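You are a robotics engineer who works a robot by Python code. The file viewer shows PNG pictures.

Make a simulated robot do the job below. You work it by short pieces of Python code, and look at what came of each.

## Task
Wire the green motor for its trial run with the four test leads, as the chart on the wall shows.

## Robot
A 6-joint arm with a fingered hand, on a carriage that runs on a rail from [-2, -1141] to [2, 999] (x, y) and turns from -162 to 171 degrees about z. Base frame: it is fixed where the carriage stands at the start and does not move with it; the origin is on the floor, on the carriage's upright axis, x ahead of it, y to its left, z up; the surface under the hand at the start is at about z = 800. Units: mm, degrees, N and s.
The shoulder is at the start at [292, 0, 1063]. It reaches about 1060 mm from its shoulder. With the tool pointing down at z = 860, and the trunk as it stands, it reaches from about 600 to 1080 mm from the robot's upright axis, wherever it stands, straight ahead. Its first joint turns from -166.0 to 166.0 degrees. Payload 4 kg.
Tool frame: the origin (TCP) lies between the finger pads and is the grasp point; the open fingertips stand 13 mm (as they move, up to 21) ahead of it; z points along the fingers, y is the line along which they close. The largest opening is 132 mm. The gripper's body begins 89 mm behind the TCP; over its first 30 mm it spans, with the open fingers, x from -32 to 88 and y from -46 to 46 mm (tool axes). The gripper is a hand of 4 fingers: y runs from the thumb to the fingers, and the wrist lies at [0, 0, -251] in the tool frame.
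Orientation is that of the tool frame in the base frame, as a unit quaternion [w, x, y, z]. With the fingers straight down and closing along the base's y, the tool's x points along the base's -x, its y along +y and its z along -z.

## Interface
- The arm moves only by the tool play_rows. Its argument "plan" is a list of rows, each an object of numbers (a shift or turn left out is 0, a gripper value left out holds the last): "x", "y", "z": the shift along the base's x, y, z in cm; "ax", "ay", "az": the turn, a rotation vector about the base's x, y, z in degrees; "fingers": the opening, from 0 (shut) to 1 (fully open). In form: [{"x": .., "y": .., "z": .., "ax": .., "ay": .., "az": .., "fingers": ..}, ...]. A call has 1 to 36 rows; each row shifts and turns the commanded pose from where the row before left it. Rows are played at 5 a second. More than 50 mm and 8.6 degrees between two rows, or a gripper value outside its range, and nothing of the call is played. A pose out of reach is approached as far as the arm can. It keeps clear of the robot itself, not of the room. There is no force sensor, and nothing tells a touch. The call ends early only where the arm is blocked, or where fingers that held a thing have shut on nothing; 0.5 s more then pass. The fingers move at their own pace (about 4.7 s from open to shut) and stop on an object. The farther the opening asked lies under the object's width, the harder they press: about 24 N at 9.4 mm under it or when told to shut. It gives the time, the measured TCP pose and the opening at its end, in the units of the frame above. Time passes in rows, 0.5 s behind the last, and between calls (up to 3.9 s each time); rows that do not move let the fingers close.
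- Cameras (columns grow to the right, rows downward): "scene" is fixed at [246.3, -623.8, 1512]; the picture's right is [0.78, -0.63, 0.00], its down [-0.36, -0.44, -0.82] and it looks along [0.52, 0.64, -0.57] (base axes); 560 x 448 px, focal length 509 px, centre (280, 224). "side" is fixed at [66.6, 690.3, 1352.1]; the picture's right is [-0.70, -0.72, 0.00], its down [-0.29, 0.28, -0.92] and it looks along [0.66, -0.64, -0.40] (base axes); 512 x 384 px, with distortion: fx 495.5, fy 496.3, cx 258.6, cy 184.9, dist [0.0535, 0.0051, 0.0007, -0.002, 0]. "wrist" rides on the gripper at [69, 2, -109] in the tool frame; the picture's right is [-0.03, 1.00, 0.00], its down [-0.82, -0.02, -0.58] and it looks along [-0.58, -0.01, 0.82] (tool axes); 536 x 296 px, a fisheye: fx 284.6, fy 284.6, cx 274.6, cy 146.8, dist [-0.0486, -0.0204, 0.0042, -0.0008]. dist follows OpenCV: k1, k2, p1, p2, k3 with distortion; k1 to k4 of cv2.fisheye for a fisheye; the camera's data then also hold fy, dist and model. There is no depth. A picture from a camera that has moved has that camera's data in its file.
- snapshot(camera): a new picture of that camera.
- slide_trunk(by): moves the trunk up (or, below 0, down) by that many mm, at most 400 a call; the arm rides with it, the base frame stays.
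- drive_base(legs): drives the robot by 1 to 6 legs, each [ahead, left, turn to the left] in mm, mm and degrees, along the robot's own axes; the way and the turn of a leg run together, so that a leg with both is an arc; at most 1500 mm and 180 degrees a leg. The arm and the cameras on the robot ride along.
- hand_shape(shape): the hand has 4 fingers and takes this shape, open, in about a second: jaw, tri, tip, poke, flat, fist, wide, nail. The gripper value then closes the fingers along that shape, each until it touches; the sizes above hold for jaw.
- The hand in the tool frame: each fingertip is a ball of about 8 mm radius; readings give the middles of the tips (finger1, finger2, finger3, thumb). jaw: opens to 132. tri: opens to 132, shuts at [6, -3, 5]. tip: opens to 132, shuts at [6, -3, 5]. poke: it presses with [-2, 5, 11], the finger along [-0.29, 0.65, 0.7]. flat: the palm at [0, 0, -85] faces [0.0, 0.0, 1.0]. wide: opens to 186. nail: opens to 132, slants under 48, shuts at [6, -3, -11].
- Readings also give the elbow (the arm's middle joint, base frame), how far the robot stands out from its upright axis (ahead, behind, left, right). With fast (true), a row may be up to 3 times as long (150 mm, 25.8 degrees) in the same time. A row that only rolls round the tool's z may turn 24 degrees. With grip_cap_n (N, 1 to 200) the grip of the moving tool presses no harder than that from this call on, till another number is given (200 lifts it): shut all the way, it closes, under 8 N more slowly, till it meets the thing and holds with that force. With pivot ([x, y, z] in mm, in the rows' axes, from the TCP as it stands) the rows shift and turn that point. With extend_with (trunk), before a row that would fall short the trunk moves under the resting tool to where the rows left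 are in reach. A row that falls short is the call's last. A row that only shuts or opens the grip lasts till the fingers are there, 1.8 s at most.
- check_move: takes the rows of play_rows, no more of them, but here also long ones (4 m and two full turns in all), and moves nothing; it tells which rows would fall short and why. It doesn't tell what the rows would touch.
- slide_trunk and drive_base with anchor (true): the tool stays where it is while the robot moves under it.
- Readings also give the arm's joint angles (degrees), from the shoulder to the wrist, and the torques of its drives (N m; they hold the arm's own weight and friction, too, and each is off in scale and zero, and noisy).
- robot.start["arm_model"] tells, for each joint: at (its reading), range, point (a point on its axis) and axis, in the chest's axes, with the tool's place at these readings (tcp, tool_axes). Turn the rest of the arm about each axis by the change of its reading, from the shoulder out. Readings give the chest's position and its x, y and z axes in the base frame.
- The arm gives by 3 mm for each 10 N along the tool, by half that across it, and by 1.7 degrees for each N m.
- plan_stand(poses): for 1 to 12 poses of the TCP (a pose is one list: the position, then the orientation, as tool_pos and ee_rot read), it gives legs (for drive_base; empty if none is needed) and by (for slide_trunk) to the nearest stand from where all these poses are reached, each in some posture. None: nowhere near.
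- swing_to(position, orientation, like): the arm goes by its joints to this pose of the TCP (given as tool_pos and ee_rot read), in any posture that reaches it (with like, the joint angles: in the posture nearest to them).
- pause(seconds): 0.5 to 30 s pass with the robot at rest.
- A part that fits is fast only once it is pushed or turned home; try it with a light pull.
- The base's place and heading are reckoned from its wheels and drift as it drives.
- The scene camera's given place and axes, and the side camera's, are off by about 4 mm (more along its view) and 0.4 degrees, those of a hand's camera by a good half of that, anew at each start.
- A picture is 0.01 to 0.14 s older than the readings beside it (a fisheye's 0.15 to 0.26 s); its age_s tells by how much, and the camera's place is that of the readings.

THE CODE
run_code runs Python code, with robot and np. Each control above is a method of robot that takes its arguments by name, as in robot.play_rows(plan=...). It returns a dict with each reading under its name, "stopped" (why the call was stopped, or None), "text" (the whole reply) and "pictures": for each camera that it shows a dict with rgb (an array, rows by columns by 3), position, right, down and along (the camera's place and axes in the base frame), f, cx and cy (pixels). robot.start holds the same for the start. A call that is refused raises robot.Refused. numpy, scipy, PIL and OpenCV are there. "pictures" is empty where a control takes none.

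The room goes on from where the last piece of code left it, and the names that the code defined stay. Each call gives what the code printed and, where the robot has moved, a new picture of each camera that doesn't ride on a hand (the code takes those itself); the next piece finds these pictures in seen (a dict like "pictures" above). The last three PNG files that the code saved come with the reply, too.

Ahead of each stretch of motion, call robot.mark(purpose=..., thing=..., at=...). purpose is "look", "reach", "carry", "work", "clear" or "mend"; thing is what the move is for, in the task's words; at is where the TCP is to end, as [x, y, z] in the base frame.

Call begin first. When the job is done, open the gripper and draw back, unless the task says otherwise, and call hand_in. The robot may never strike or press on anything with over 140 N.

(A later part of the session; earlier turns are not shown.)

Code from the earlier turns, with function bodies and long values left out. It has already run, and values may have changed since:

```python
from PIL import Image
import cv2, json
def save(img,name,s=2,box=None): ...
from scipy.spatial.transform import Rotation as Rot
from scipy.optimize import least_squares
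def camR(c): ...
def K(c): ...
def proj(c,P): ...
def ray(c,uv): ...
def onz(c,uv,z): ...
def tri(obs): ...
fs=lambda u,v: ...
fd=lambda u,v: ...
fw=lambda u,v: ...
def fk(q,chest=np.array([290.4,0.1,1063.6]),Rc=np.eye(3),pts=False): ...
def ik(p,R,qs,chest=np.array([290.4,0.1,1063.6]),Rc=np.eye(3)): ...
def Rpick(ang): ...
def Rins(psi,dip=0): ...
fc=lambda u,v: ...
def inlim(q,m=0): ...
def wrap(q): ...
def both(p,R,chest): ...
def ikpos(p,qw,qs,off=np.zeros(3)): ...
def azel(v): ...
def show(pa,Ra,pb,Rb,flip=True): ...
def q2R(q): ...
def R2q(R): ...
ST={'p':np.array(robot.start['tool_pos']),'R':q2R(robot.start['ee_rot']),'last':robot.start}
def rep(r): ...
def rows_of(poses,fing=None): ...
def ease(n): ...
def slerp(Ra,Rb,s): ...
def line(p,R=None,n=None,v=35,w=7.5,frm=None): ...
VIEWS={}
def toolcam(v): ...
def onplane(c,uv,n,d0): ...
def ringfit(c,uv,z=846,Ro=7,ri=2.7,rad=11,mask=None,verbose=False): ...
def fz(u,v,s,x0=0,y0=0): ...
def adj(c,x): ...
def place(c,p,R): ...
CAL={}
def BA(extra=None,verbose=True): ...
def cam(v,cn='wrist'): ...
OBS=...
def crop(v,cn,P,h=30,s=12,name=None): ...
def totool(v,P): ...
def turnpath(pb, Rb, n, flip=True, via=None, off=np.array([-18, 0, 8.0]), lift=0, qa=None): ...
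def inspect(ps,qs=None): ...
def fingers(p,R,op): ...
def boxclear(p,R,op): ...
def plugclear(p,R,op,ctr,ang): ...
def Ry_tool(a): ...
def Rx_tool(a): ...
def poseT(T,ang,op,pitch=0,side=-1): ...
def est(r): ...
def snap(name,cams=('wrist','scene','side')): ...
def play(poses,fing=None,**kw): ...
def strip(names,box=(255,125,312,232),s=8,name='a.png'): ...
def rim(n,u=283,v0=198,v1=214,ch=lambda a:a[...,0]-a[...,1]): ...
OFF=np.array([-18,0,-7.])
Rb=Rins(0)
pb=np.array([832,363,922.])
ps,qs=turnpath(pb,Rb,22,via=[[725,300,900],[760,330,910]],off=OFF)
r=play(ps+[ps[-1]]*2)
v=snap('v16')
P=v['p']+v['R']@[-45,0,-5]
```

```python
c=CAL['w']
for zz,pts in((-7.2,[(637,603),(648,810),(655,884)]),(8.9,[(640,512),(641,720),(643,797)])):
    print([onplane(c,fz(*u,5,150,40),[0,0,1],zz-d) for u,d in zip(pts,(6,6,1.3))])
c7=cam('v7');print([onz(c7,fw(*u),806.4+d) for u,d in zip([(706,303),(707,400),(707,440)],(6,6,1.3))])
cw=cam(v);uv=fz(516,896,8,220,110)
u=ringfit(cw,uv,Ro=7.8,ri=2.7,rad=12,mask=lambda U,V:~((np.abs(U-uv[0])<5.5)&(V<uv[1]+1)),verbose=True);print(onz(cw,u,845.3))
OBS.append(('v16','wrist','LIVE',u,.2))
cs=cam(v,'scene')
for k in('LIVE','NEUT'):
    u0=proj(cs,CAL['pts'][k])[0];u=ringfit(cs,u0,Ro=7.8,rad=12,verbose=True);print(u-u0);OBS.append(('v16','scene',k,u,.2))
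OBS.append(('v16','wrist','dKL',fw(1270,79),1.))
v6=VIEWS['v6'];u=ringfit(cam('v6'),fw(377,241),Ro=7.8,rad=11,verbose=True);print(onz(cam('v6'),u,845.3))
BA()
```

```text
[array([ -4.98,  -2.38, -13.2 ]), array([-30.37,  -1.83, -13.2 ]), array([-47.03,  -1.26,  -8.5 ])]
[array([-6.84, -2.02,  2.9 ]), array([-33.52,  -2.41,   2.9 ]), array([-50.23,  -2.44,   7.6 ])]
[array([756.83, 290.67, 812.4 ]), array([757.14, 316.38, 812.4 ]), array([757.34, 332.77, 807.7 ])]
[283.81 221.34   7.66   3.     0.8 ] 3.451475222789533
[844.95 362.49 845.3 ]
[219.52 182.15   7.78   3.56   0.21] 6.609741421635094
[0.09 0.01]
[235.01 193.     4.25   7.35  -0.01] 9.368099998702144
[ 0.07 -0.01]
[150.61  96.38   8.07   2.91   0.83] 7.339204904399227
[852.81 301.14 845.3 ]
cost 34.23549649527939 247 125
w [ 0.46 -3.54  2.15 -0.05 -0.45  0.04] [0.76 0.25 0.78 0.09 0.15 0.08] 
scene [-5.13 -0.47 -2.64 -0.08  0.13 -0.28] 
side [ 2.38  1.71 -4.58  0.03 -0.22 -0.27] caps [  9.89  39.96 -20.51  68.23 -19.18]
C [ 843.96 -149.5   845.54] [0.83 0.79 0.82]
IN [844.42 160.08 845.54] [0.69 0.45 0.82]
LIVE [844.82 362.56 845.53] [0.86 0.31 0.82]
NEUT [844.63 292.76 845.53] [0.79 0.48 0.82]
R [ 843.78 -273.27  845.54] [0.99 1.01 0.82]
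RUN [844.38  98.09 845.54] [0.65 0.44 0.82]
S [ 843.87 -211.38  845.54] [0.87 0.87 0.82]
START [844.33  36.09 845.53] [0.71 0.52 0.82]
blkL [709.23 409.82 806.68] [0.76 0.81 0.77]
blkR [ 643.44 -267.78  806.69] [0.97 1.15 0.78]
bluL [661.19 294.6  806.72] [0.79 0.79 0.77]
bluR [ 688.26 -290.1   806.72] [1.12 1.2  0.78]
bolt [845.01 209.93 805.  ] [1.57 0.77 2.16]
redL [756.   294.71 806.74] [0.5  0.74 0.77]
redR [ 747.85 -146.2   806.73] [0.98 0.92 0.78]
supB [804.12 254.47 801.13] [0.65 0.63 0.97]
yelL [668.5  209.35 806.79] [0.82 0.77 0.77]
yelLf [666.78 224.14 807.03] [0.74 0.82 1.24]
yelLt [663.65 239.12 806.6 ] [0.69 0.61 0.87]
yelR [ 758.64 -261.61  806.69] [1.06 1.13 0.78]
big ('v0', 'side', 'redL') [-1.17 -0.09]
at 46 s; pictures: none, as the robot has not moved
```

```python
def plugfit(rear,front,tip,zp=-6.3):
    def model(x):
        a=np.array([-1,np.tan(np.radians(x[3])),np.tan(np.radians(x[2]))]);a/=np.linalg.norm(a)
        n=np.array([0,0,-1.]);n=n-a*(n@a);n/=np.linalg.norm(n)
        F_=np.array([-18,x[1],zp])+a*x[0];return a,F_,[F_-26*a+6*n,F_+6*n,F_+16.6*a+1.3*n]
    r=least_squares(lambda x:(proj(CAL['w'],model(x)[2])-np.array([rear,front,tip])).ravel(),[16,0,0,0])
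    a,F_,_=model(r.x);print('s,y,pitch,yaw',r.x,'res',r.fun,'front',F_,'tip',F_+17*a);return a,F_
plugfit(*[fz(*u,5,150,40) for u in[(660,627),(666,842),(669,913)]],zp=-8.2)
plugfit(*[fz(u[0]-912,u[1],8,255,125) for u in[(1126,303),(1137,643),(1143,760)]])
a,Fp=plugfit(*[fz(*u,8,220,110) for u in[(496,430),(509,770),(514,884)]])
```

```text
s,y,pitch,yaw [15.24 -0.34 -1.7   0.85] res [-0.03  0.16  0.09 -0.41 -0.06  0.24] front [-33.23  -0.12  -8.65] tip [-50.22   0.14  -9.16]
s,y,pitch,yaw [15.28 -0.4  -1.53  1.04] res [-0.04  0.08  0.12 -0.19 -0.08  0.11] front [-33.27  -0.12  -6.71] tip [-50.26   0.19  -7.16]
s,y,pitch,yaw [15.79 -0.26 -1.53  1.21] res [-0.    0.14  0.01 -0.36 -0.01  0.21] front [-33.78   0.07  -6.72] tip [-50.77   0.43  -7.18]
at 46 s; pictures: none, as the robot has not moved
```

```python
def Rup(a,psi=0,k=1.):
    R=Rins(psi);d=R@a;ax=np.cross(d,[0,0,-1.]);s=np.linalg.norm(ax)
    return Rot.from_rotvec(ax/max(s,1e-9)*np.arcsin(s)*k).as_matrix()@R
def shot(name,fixed=True):
    v=snap(name);save(v['wrist']['rgb'],'w.png',2.5);save(v['wrist']['rgb'],'b.png',10,(243,135,323,255))
    if fixed:
        P=v['p']+v['R']@[-35,0,-5];Image.fromarray(np.hstack([crop(v,'side',P),crop(v,'scene',P)])).save('a.png')
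    return v
fb=lambda u,v:fz(u,v,10,243,135)
R=Rup(a,0,.7);tip=Fp+17*a
p=CAL['pts']['LIVE']+[0,0,6]-R@tip-(v['p']-v['pc'])
ps=line(p,R,n=6);r=play(ps+[ps[-1]]*2);v=shot('v17')
```

```text
t 47.4 stop None pos [851.9 361.7 901. ] err [ 0.68 -0.39 -0.36] rot err [ 0.21  0.02 -0.08] open 0.1
  tips [[18.6, 5.6, -12.4], [-18.1, 9.7, -10.9], [-17.7, -11.2, -11.2], [17.9, -8.3, -8.8]] 
  q [-49.6, 56.8, 0.0, 114.2, -130.1, 85.2, -95.9] tau [0.03, -27.88, 0.4, -5.25, -0.2, 0.94, 0.13] chest [290.4, 0.1, 1063.5]
  est [851.25 361.67 901.55] est-cmd [ 0.03 -0.42  0.19] meas-fk [ 2.19 -0.05 -0.71]
side crop origin 60 226 scale 12
scene crop origin 190 145 scale 12
at 47 s; pictures: scene, side, w.png, b.png, a.png
```

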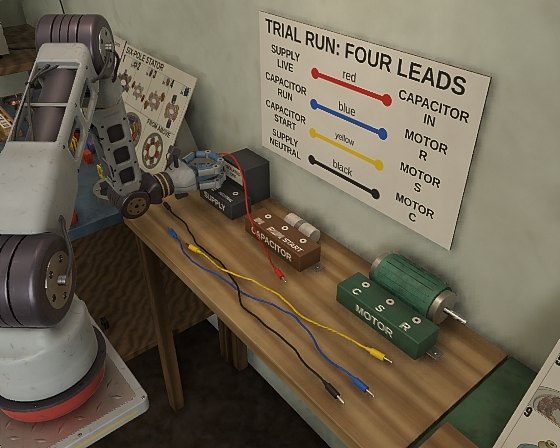

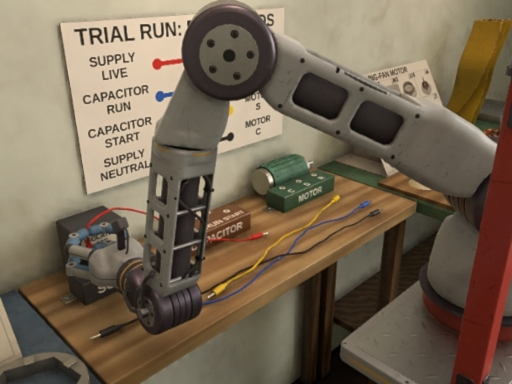

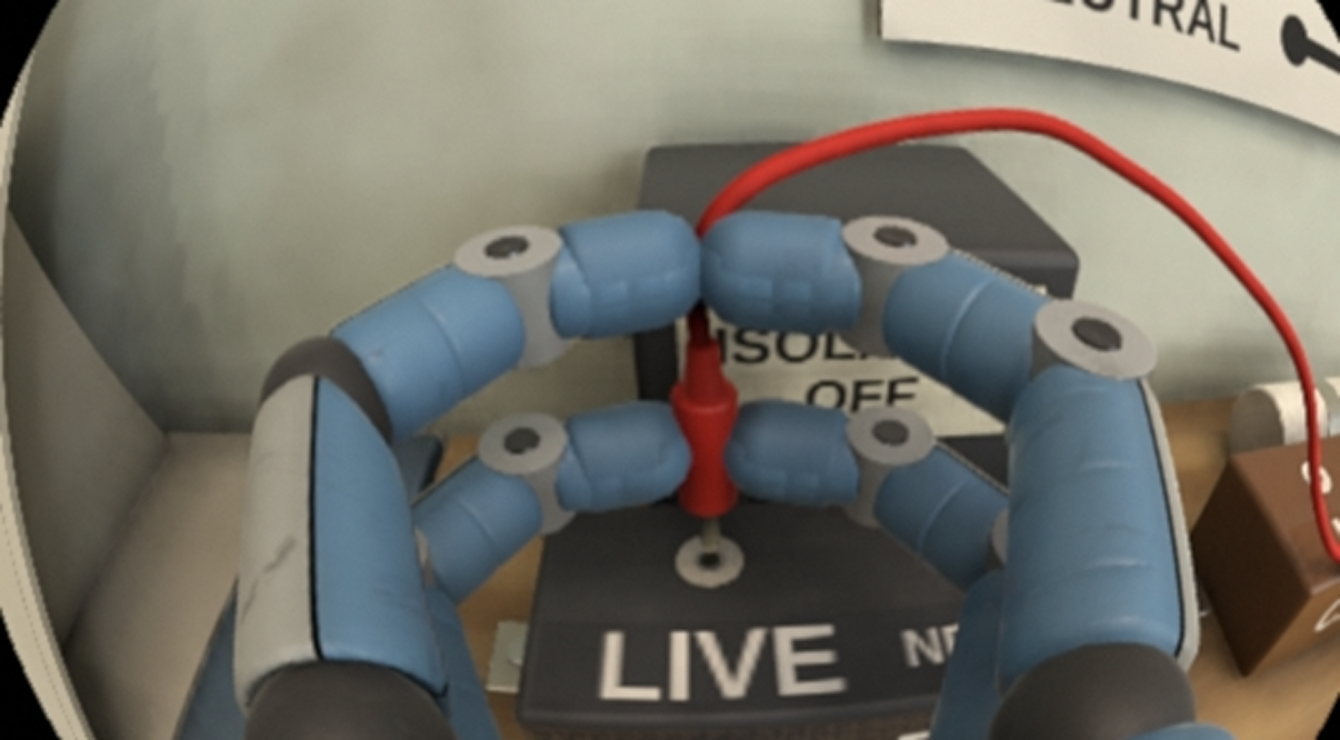

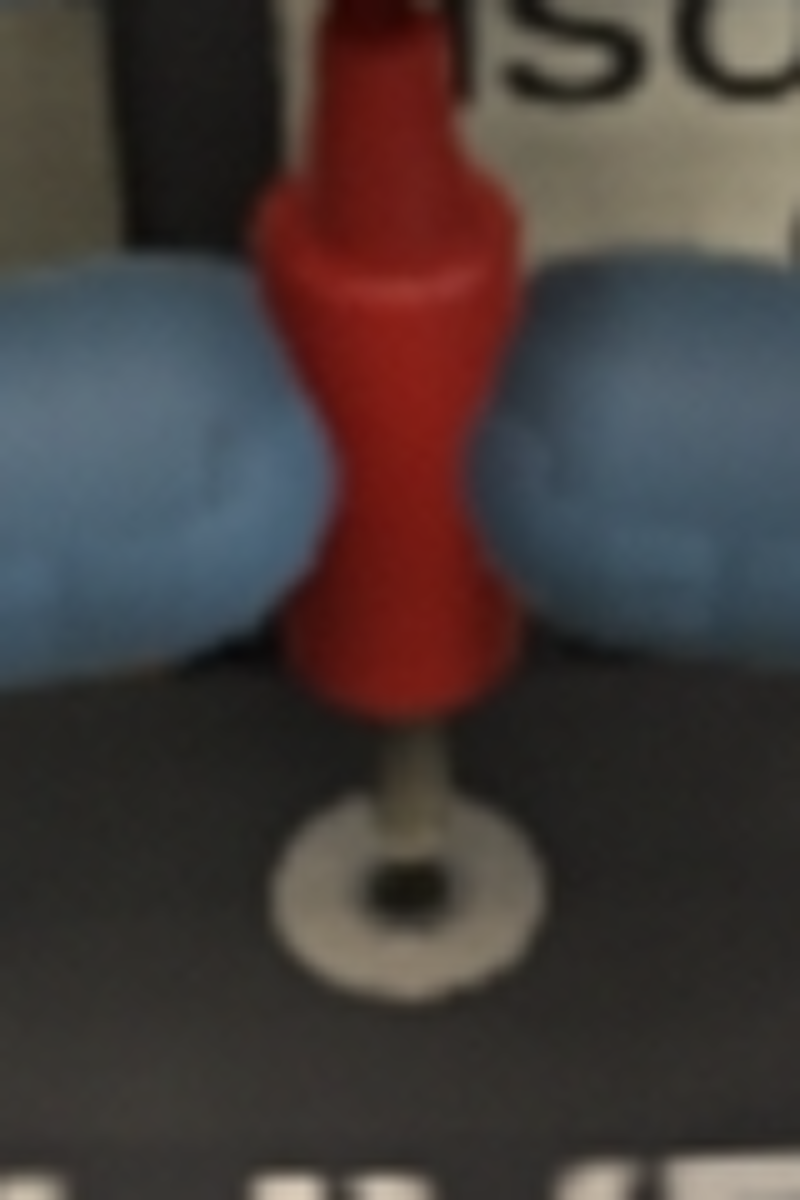

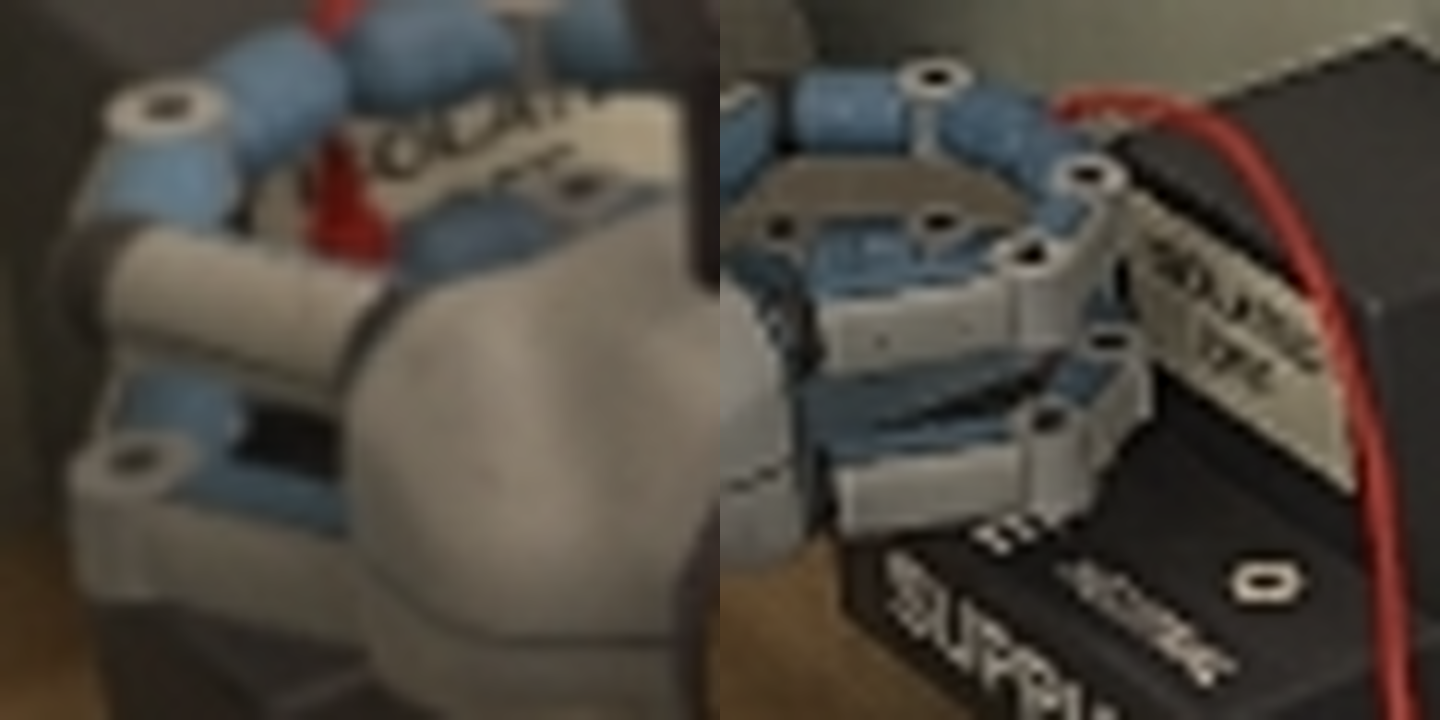

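```python
ZS=845.5
def aim(v,sock,rear,front,tip,zp=-6.3):
    cw=cam(v);uv=fb(*sock)
    u=ringfit(cw,uv,Ro=7.8,ri=2.7,rad=12,mask=lambda U,V:~((np.abs(U-fb(*tip)[0])<6)&(V<fb(*tip)[1]+2))&(V>fb(*front)[1]+2),verbose=True)
    S=onz(cw,u,ZS);a,Fp=plugfit(fb(*rear),fb(*front),fb(*tip),zp);T=v['p']+v['R']@(Fp+17*a)
    print('socket',S,'tip',T,'diff',S-T,'axis',np.degrees(v['R']@a)[:2]);return S-T,a,Fp,u
d,a,Fp,u=aim(v,(409,894),(392,288),(406,722),(413,857))
```

```text
[283.21 224.32   7.5    2.56   0.87] 7.785759008907903
s,y,pitch,yaw [16.01 -0.21 -1.85  1.09] res [-0.03  0.36  0.09 -0.91 -0.07  0.52] front [-34.     0.09  -6.82] tip [-50.99   0.42  -7.37]
socket [845.42 362.54 845.5 ] tip [844.8  362.16 850.44] diff [ 0.62  0.38 -4.94] axis [-0.82 -0.09]
at 47 s; pictures: none, as the robot has not moved
```

```python
robot.mark(purpose='work',thing='red lead, plug into SUPPLY LIVE',at=[852,362,878])
p0=ST['p']+[d[0],d[1],0];R=ST['R']
ps=[(p0+[0,0,z],R) for z in(-1.5,-3.5,-6,-8.5,-11,-11,-11)]
r=play(ps);v=shot('v18',False)
```

```text
t 48.9 stop None pos [851.8 362.7 890.7] err [-0.04  0.22  0.34] rot err [0.13 0.1  0.  ] open 0.1
  tips [[18.6, 5.6, -12.4], [-18.1, 9.7, -10.9], [-17.7, -11.2, -11.2], [17.9, -8.3, -8.8]] 
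  q [-49.6, 58.2, 0.0, 113.4, -130.1, 85.6, -95.4] tau [-0.16, -27.45, 0.41, -4.34, -0.07, 0.71, 0.19] chest [290.3, 0.1, 1063.6]
  est [851.56 362.39 891.29] est-cmd [-0.28 -0.09  0.93] meas-fk [ 1.5   0.42 -0.78]
at 49 s; pictures: scene, side, w.png, b.png
```

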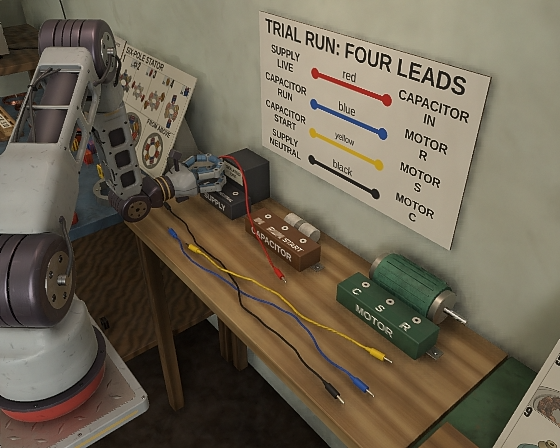

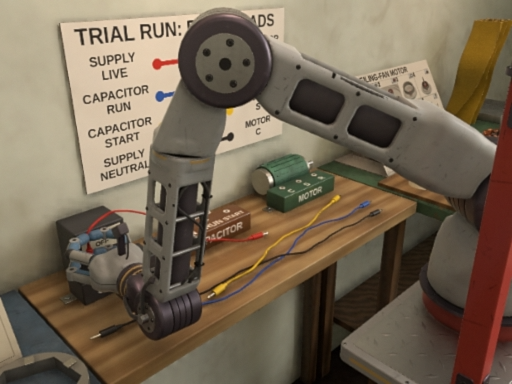

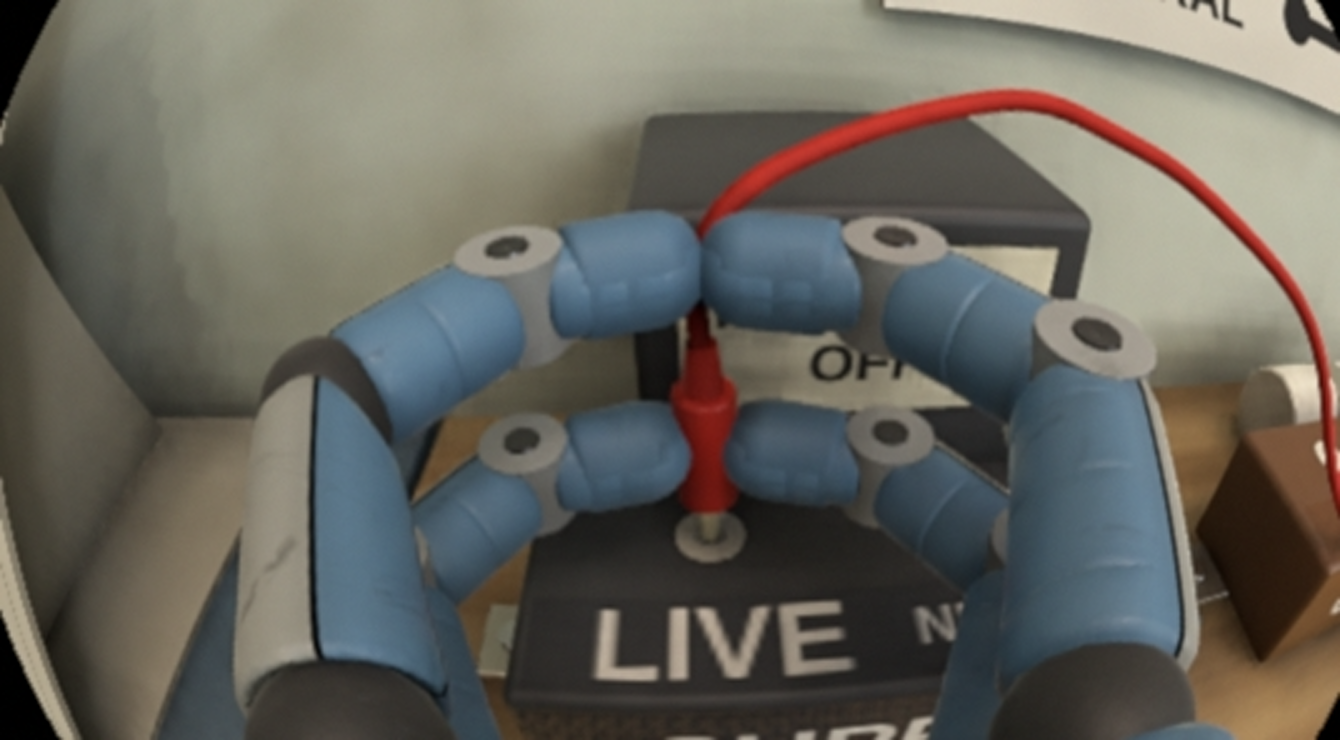

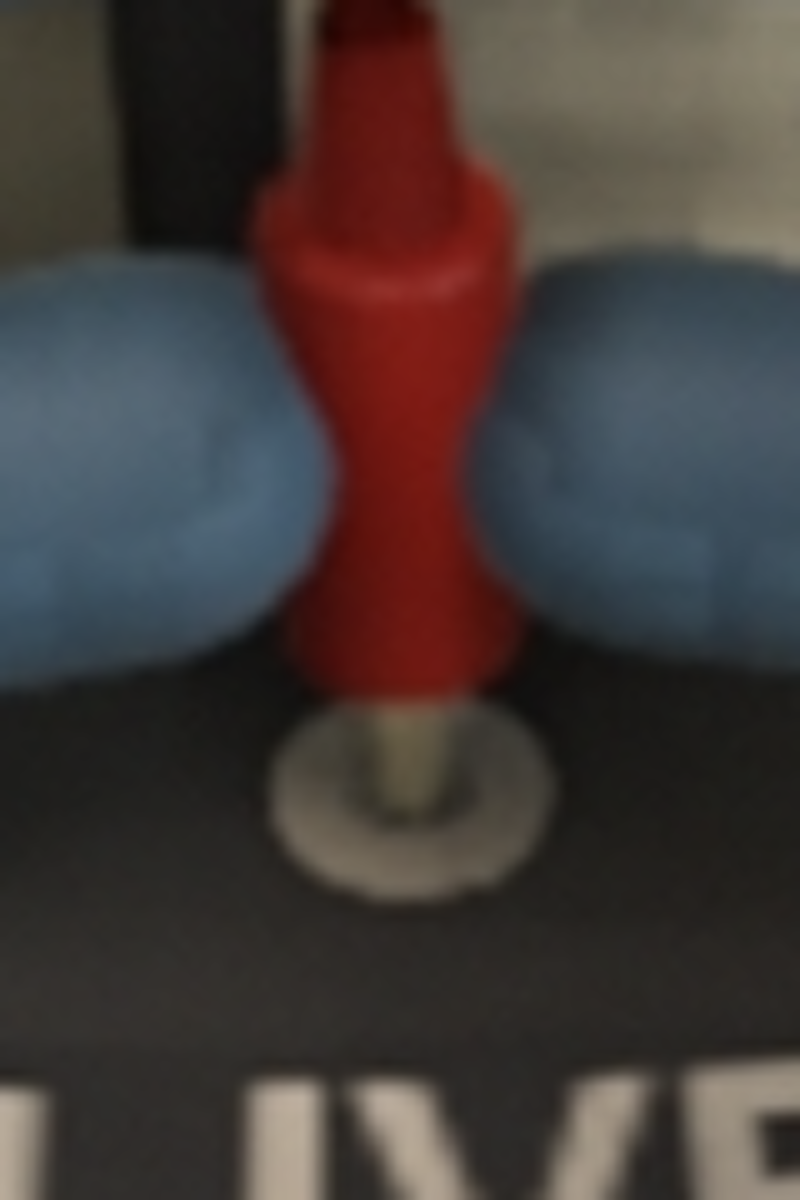

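```python
p0=ST['p']+[0.4,0,0];R=ST['R']
ps=[(p0+[0,0,z],R) for z in(-1,-3,-5.5,-8,-10.5,-12.5,-14,-14,-14)]
r=play(ps,0,grip_cap_n=12);v=shot('v19')
```

```text
t 50.8 stop None pos [851.9 361.7 879.6] err [-0.34 -0.78  3.24] rot err [ 0.13 -0.06 -0.16] open 0.1
  tips [[18.6, 5.6, -12.4], [-18.1, 9.7, -10.9], [-17.7, -11.2, -11.2], [19.0, -7.5, -10.3]] 
  q [-49.6, 59.8, 0.0, 112.5, -130.2, 86.1, -94.9] tau [-0.86, -22.74, 0.45, -3.49, -0.22, -0.67, 0.26] chest [290.2, 0.0, 1063.6]
  est [851.85 362.44 879.88] est-cmd [-0.38 -0.04  3.52] meas-fk [ 1.18 -1.33 -0.27]
side crop origin 61 236 scale 12
scene crop origin 190 152 scale 12
at 51 s; pictures: scene, side, w.png, b.png, a.png
```

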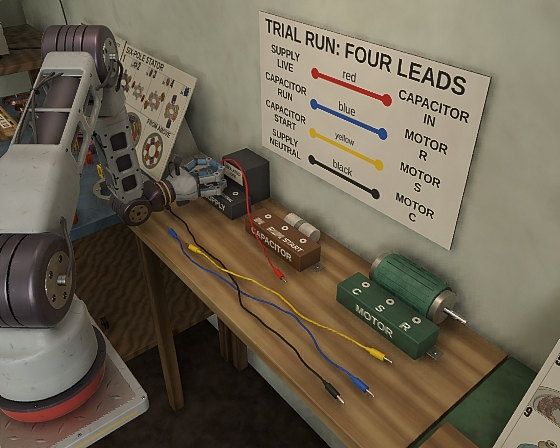

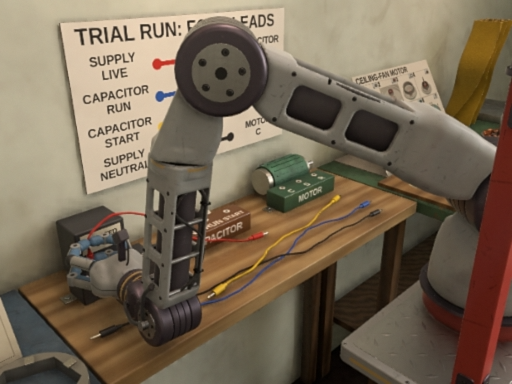

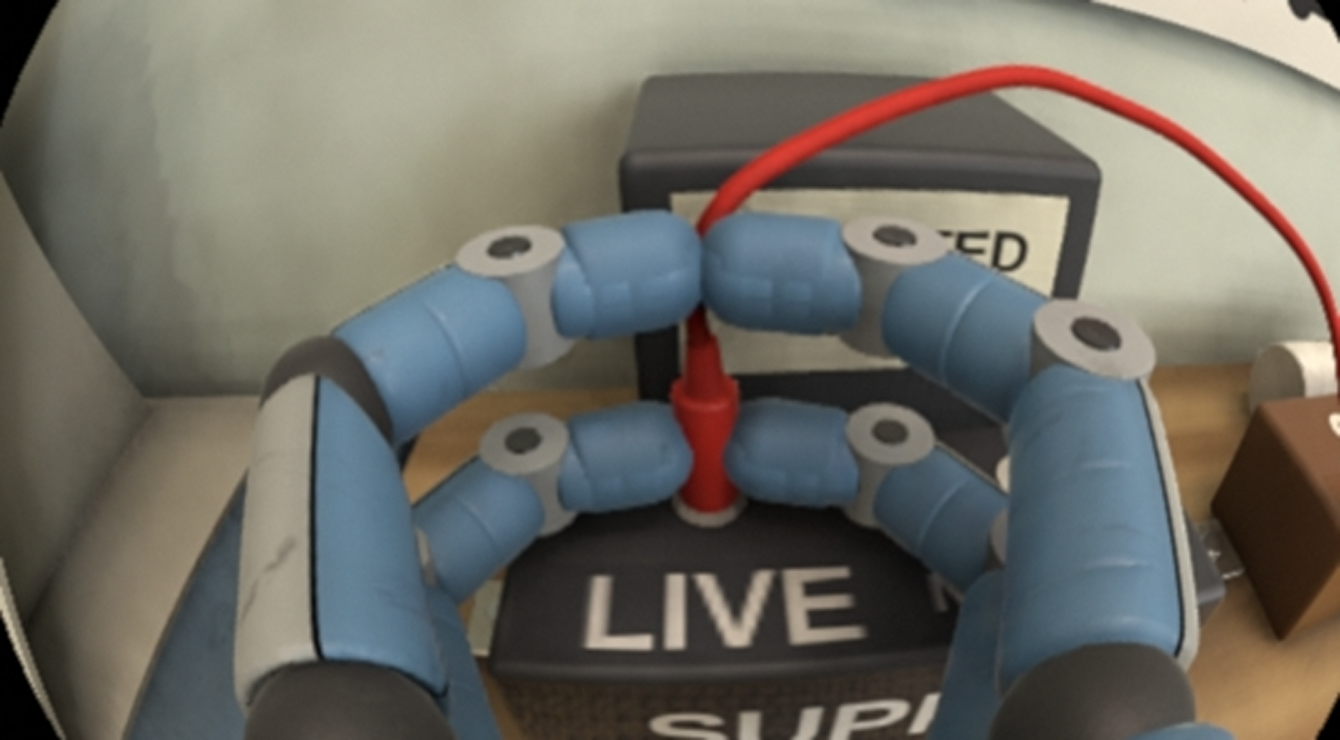

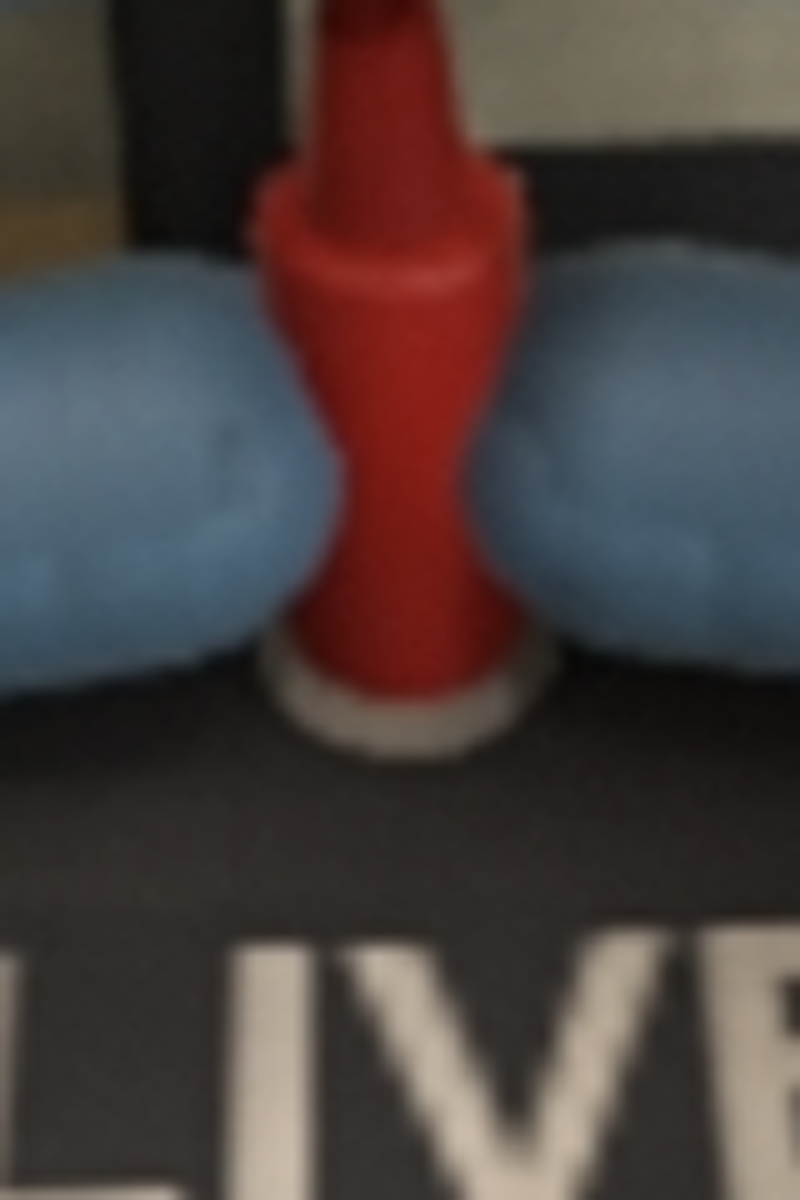

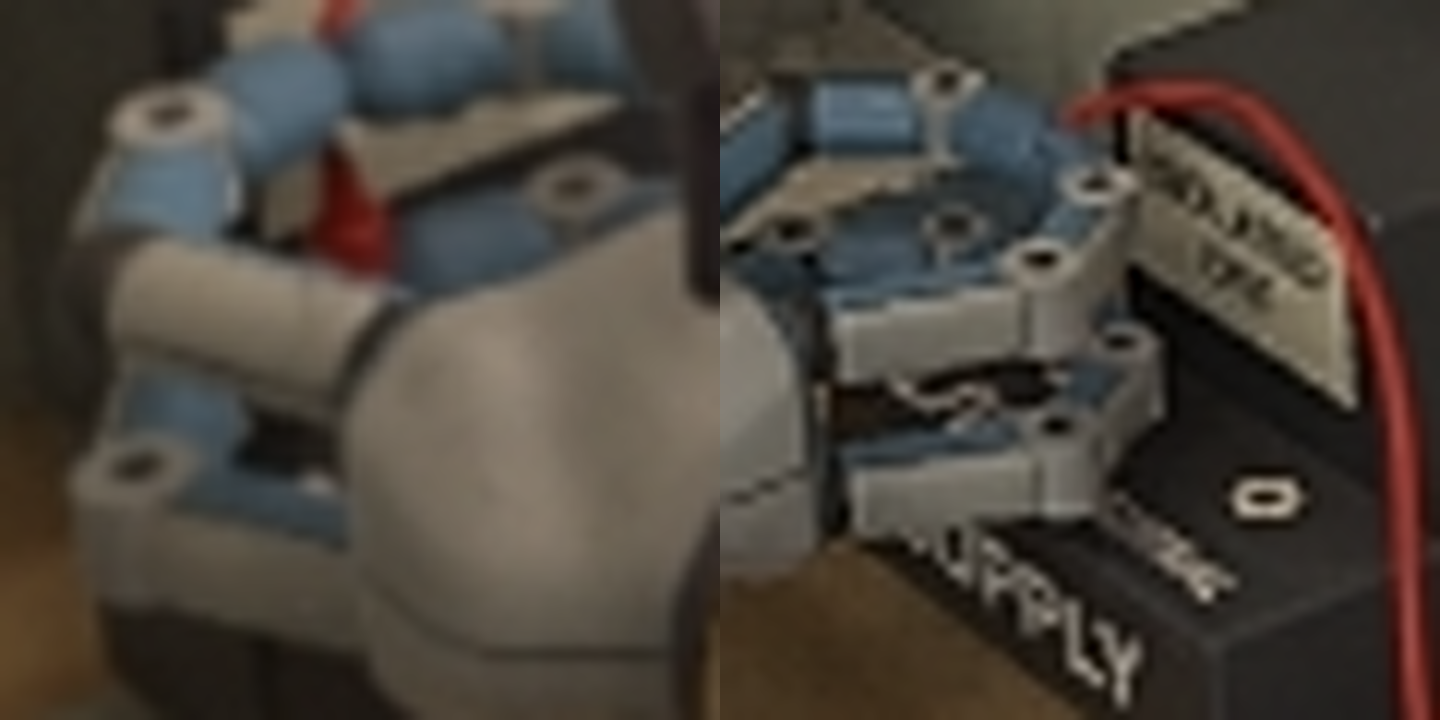

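```python
p0=ST['p'].copy();R=ST['R']
ps=[(p0+[0,0,z],R) for z in(-1,-2.5,-4,-4,-4)]
r=play(ps,0,grip_cap_n=16);v=shot('v20',False)
```

```text
t 51.9 stop None pos [852.7 363.4 877.9] err [0.46 0.92 5.54] rot err [ 0.21 -0.06  0.08] open 0.1
  tips [[18.6, 5.6, -12.4], [-18.1, 9.7, -10.9], [-17.7, -11.2, -11.2], [18.8, -7.1, -9.4]] 
  q [-49.5, 60.2, 0.0, 112.2, -130.3, 86.2, -94.7] tau [-0.75, -20.26, 0.35, -2.07, -0.1, -2.06, 0.19] chest [290.0, -0.1, 1063.7]
  est [852.78 363.04 877.6 ] est-cmd [0.55 0.56 5.24] meas-fk [0.96 0.5  0.7 ]
at 52 s; pictures: scene, side, w.png, b.png
```

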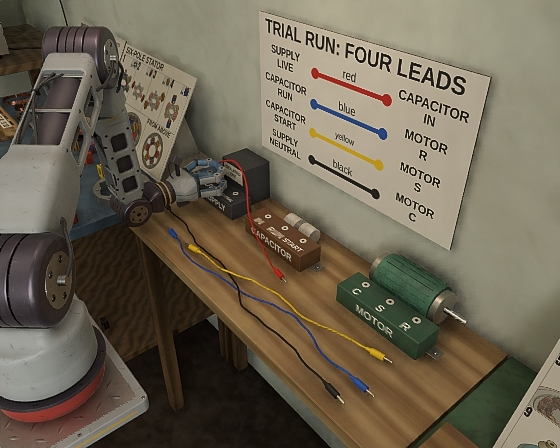

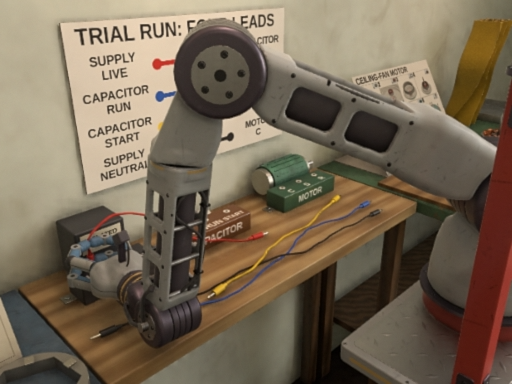

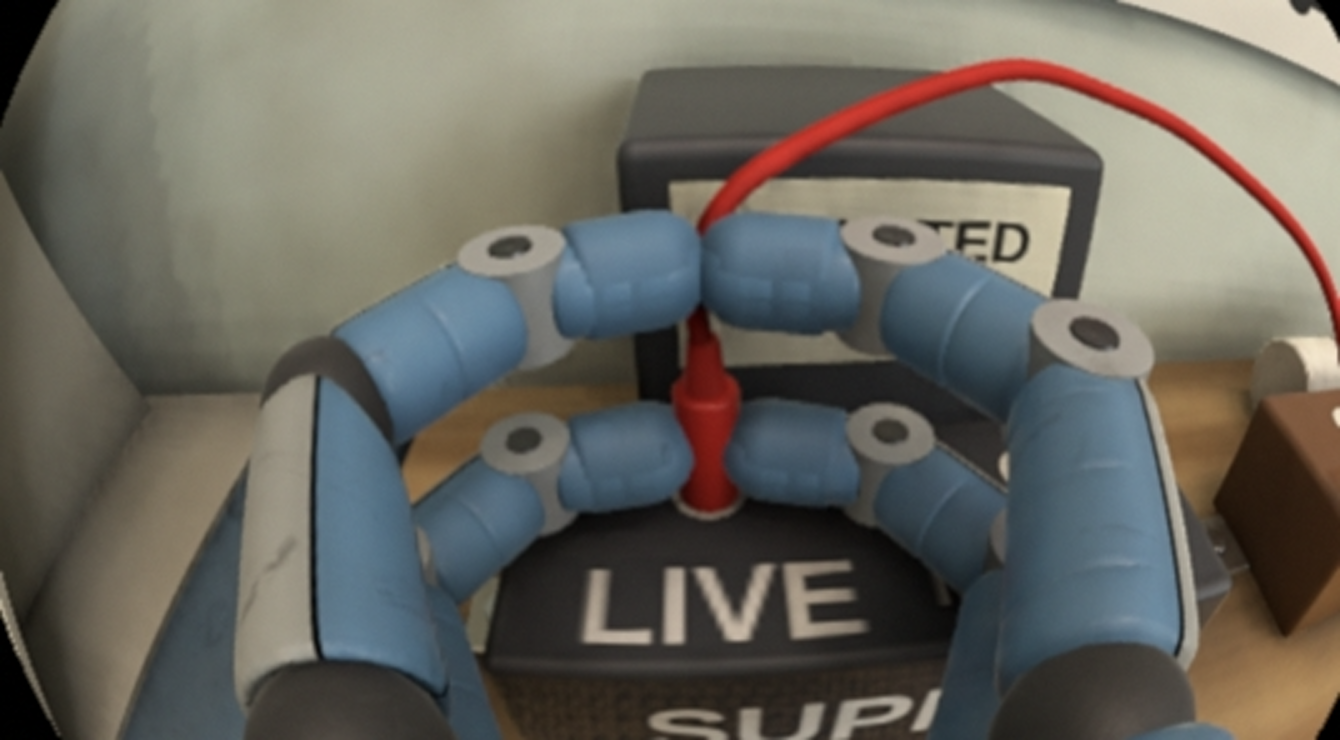

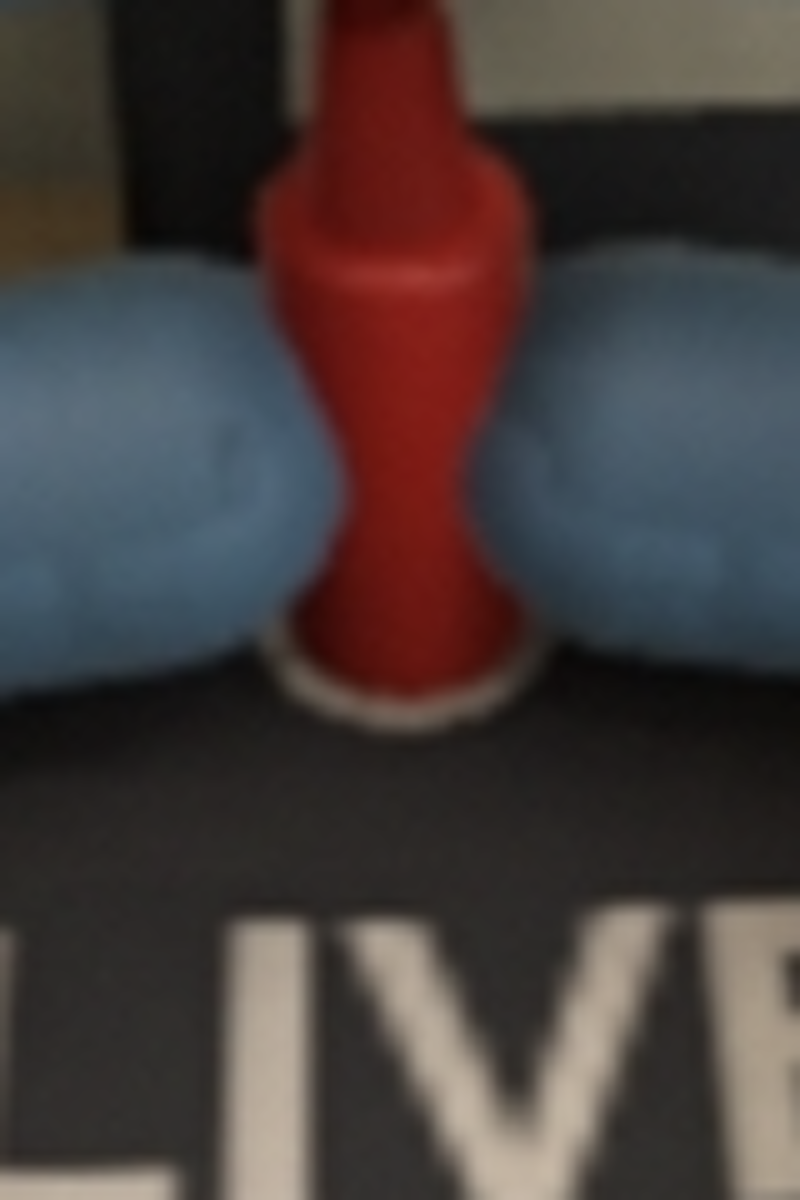

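```python
p0=ST['p'].copy();R=ST['R']
ps=[(p0+[0,0,z],R) for z in(-1,-2,-2,-2)]
r=play(ps);v=snap('v21');strip(['v19','v20','v21'])
```

```text
t 52.8 stop None pos [852.8 363.5 877.6] err [0.56 1.02 7.24] rot err [ 0.21 -0.06 -0.08] open 0.1
  tips [[18.6, 5.6, -12.4], [-18.1, 9.7, -10.9], [-17.7, -11.2, -11.2], [18.8, -7.1, -9.4]] 
  q [-49.5, 60.3, 0.0, 112.2, -130.3, 86.3, -94.7] tau [-0.84, -18.33, 0.43, -2.06, -0.12, -2.72, 0.23] chest [289.9, -0.1, 1063.7]
  est [852.69 362.9  877.07] est-cmd [0.45 0.43 6.71] meas-fk [1.28 0.89 1.08]
at 53 s; pictures: scene, side, a.png
```

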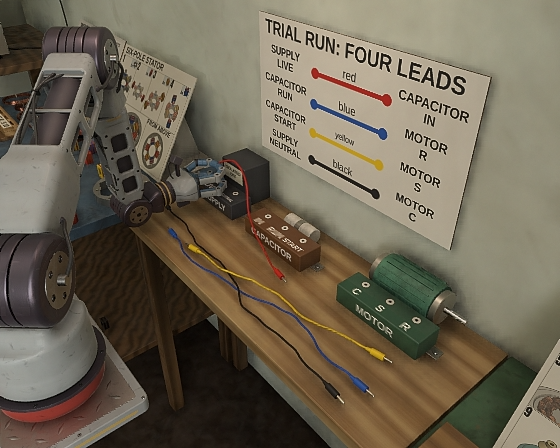

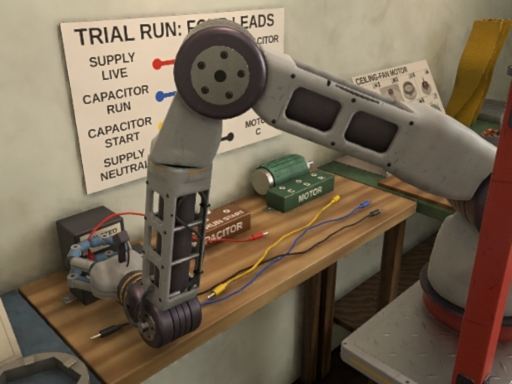

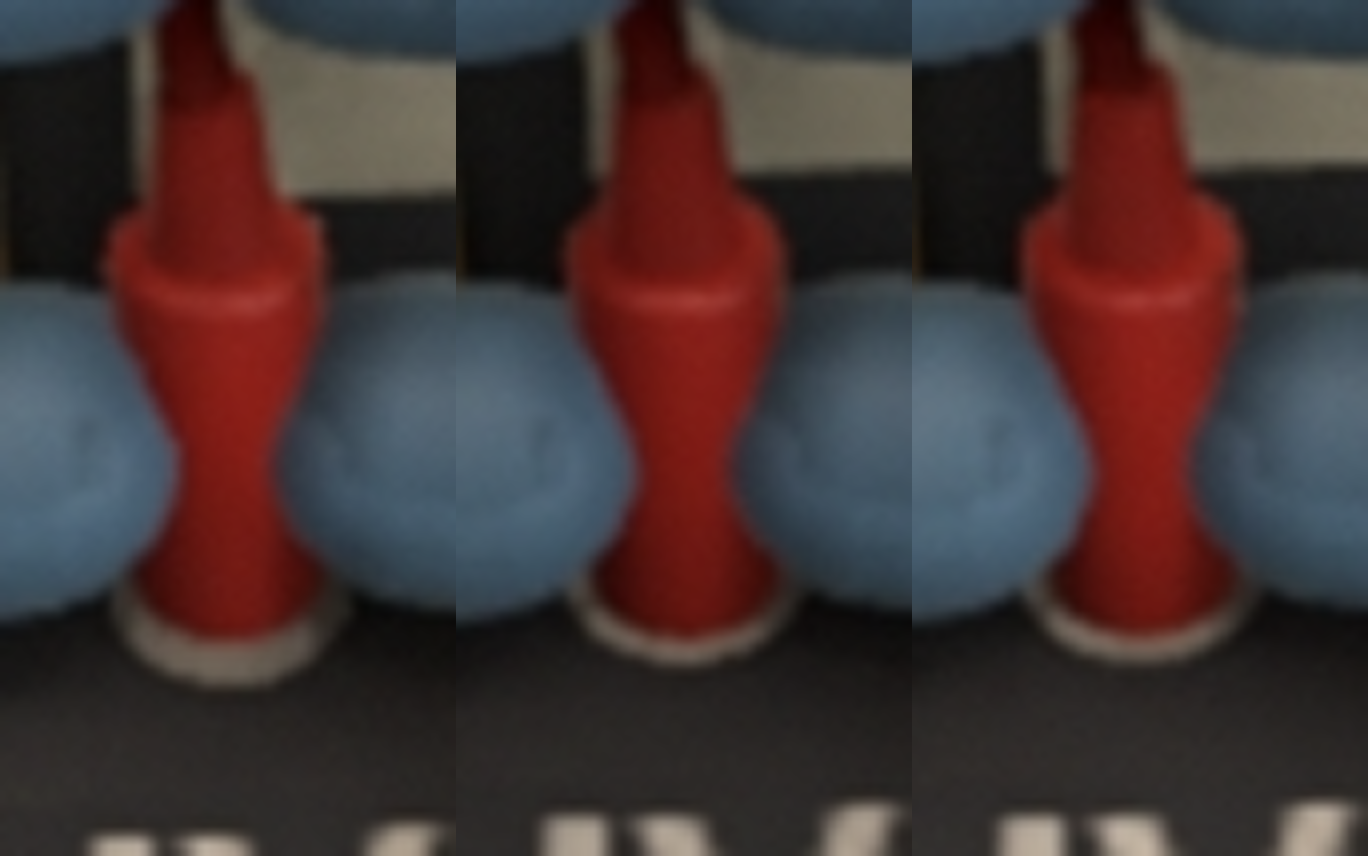

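```python
p0=ST['p'].copy();R=ST['R']
ps=[(p0+[0,0,z],R) for z in(3,6,7.8,7.8,7.8)]
r=play(ps);v=snap('v22');strip(['v20','v21','v22'])
P=[750,20,806];Image.fromarray(np.hstack([crop(v,'side',P),crop(v,'scene',P)])).save('b.png')
```

```text
t 53.9 stop None pos [852.5 363.4 878.4] err [0.26 0.92 0.24] rot err [-0.03  0.1   0.  ] open 0.1
  tips [[18.6, 5.6, -12.4], [-18.1, 9.7, -10.9], [-17.7, -11.2, -11.2], [18.8, -7.1, -9.4]] 
  q [-49.6, 59.9, 0.0, 112.5, -130.2, 86.0, -94.9] tau [-1.27, -29.45, 0.19, -5.71, -0.35, 1.6, 0.26] chest [290.5, 0.1, 1063.5]
  est [851.97 363.   878.47] est-cmd [-0.26  0.52  0.31] meas-fk [1.98 0.57 0.09]
side crop origin 230 208 scale 12
scene crop origin 244 246 scale 12
at 54 s; pictures: scene, side, a.png, b.png
```

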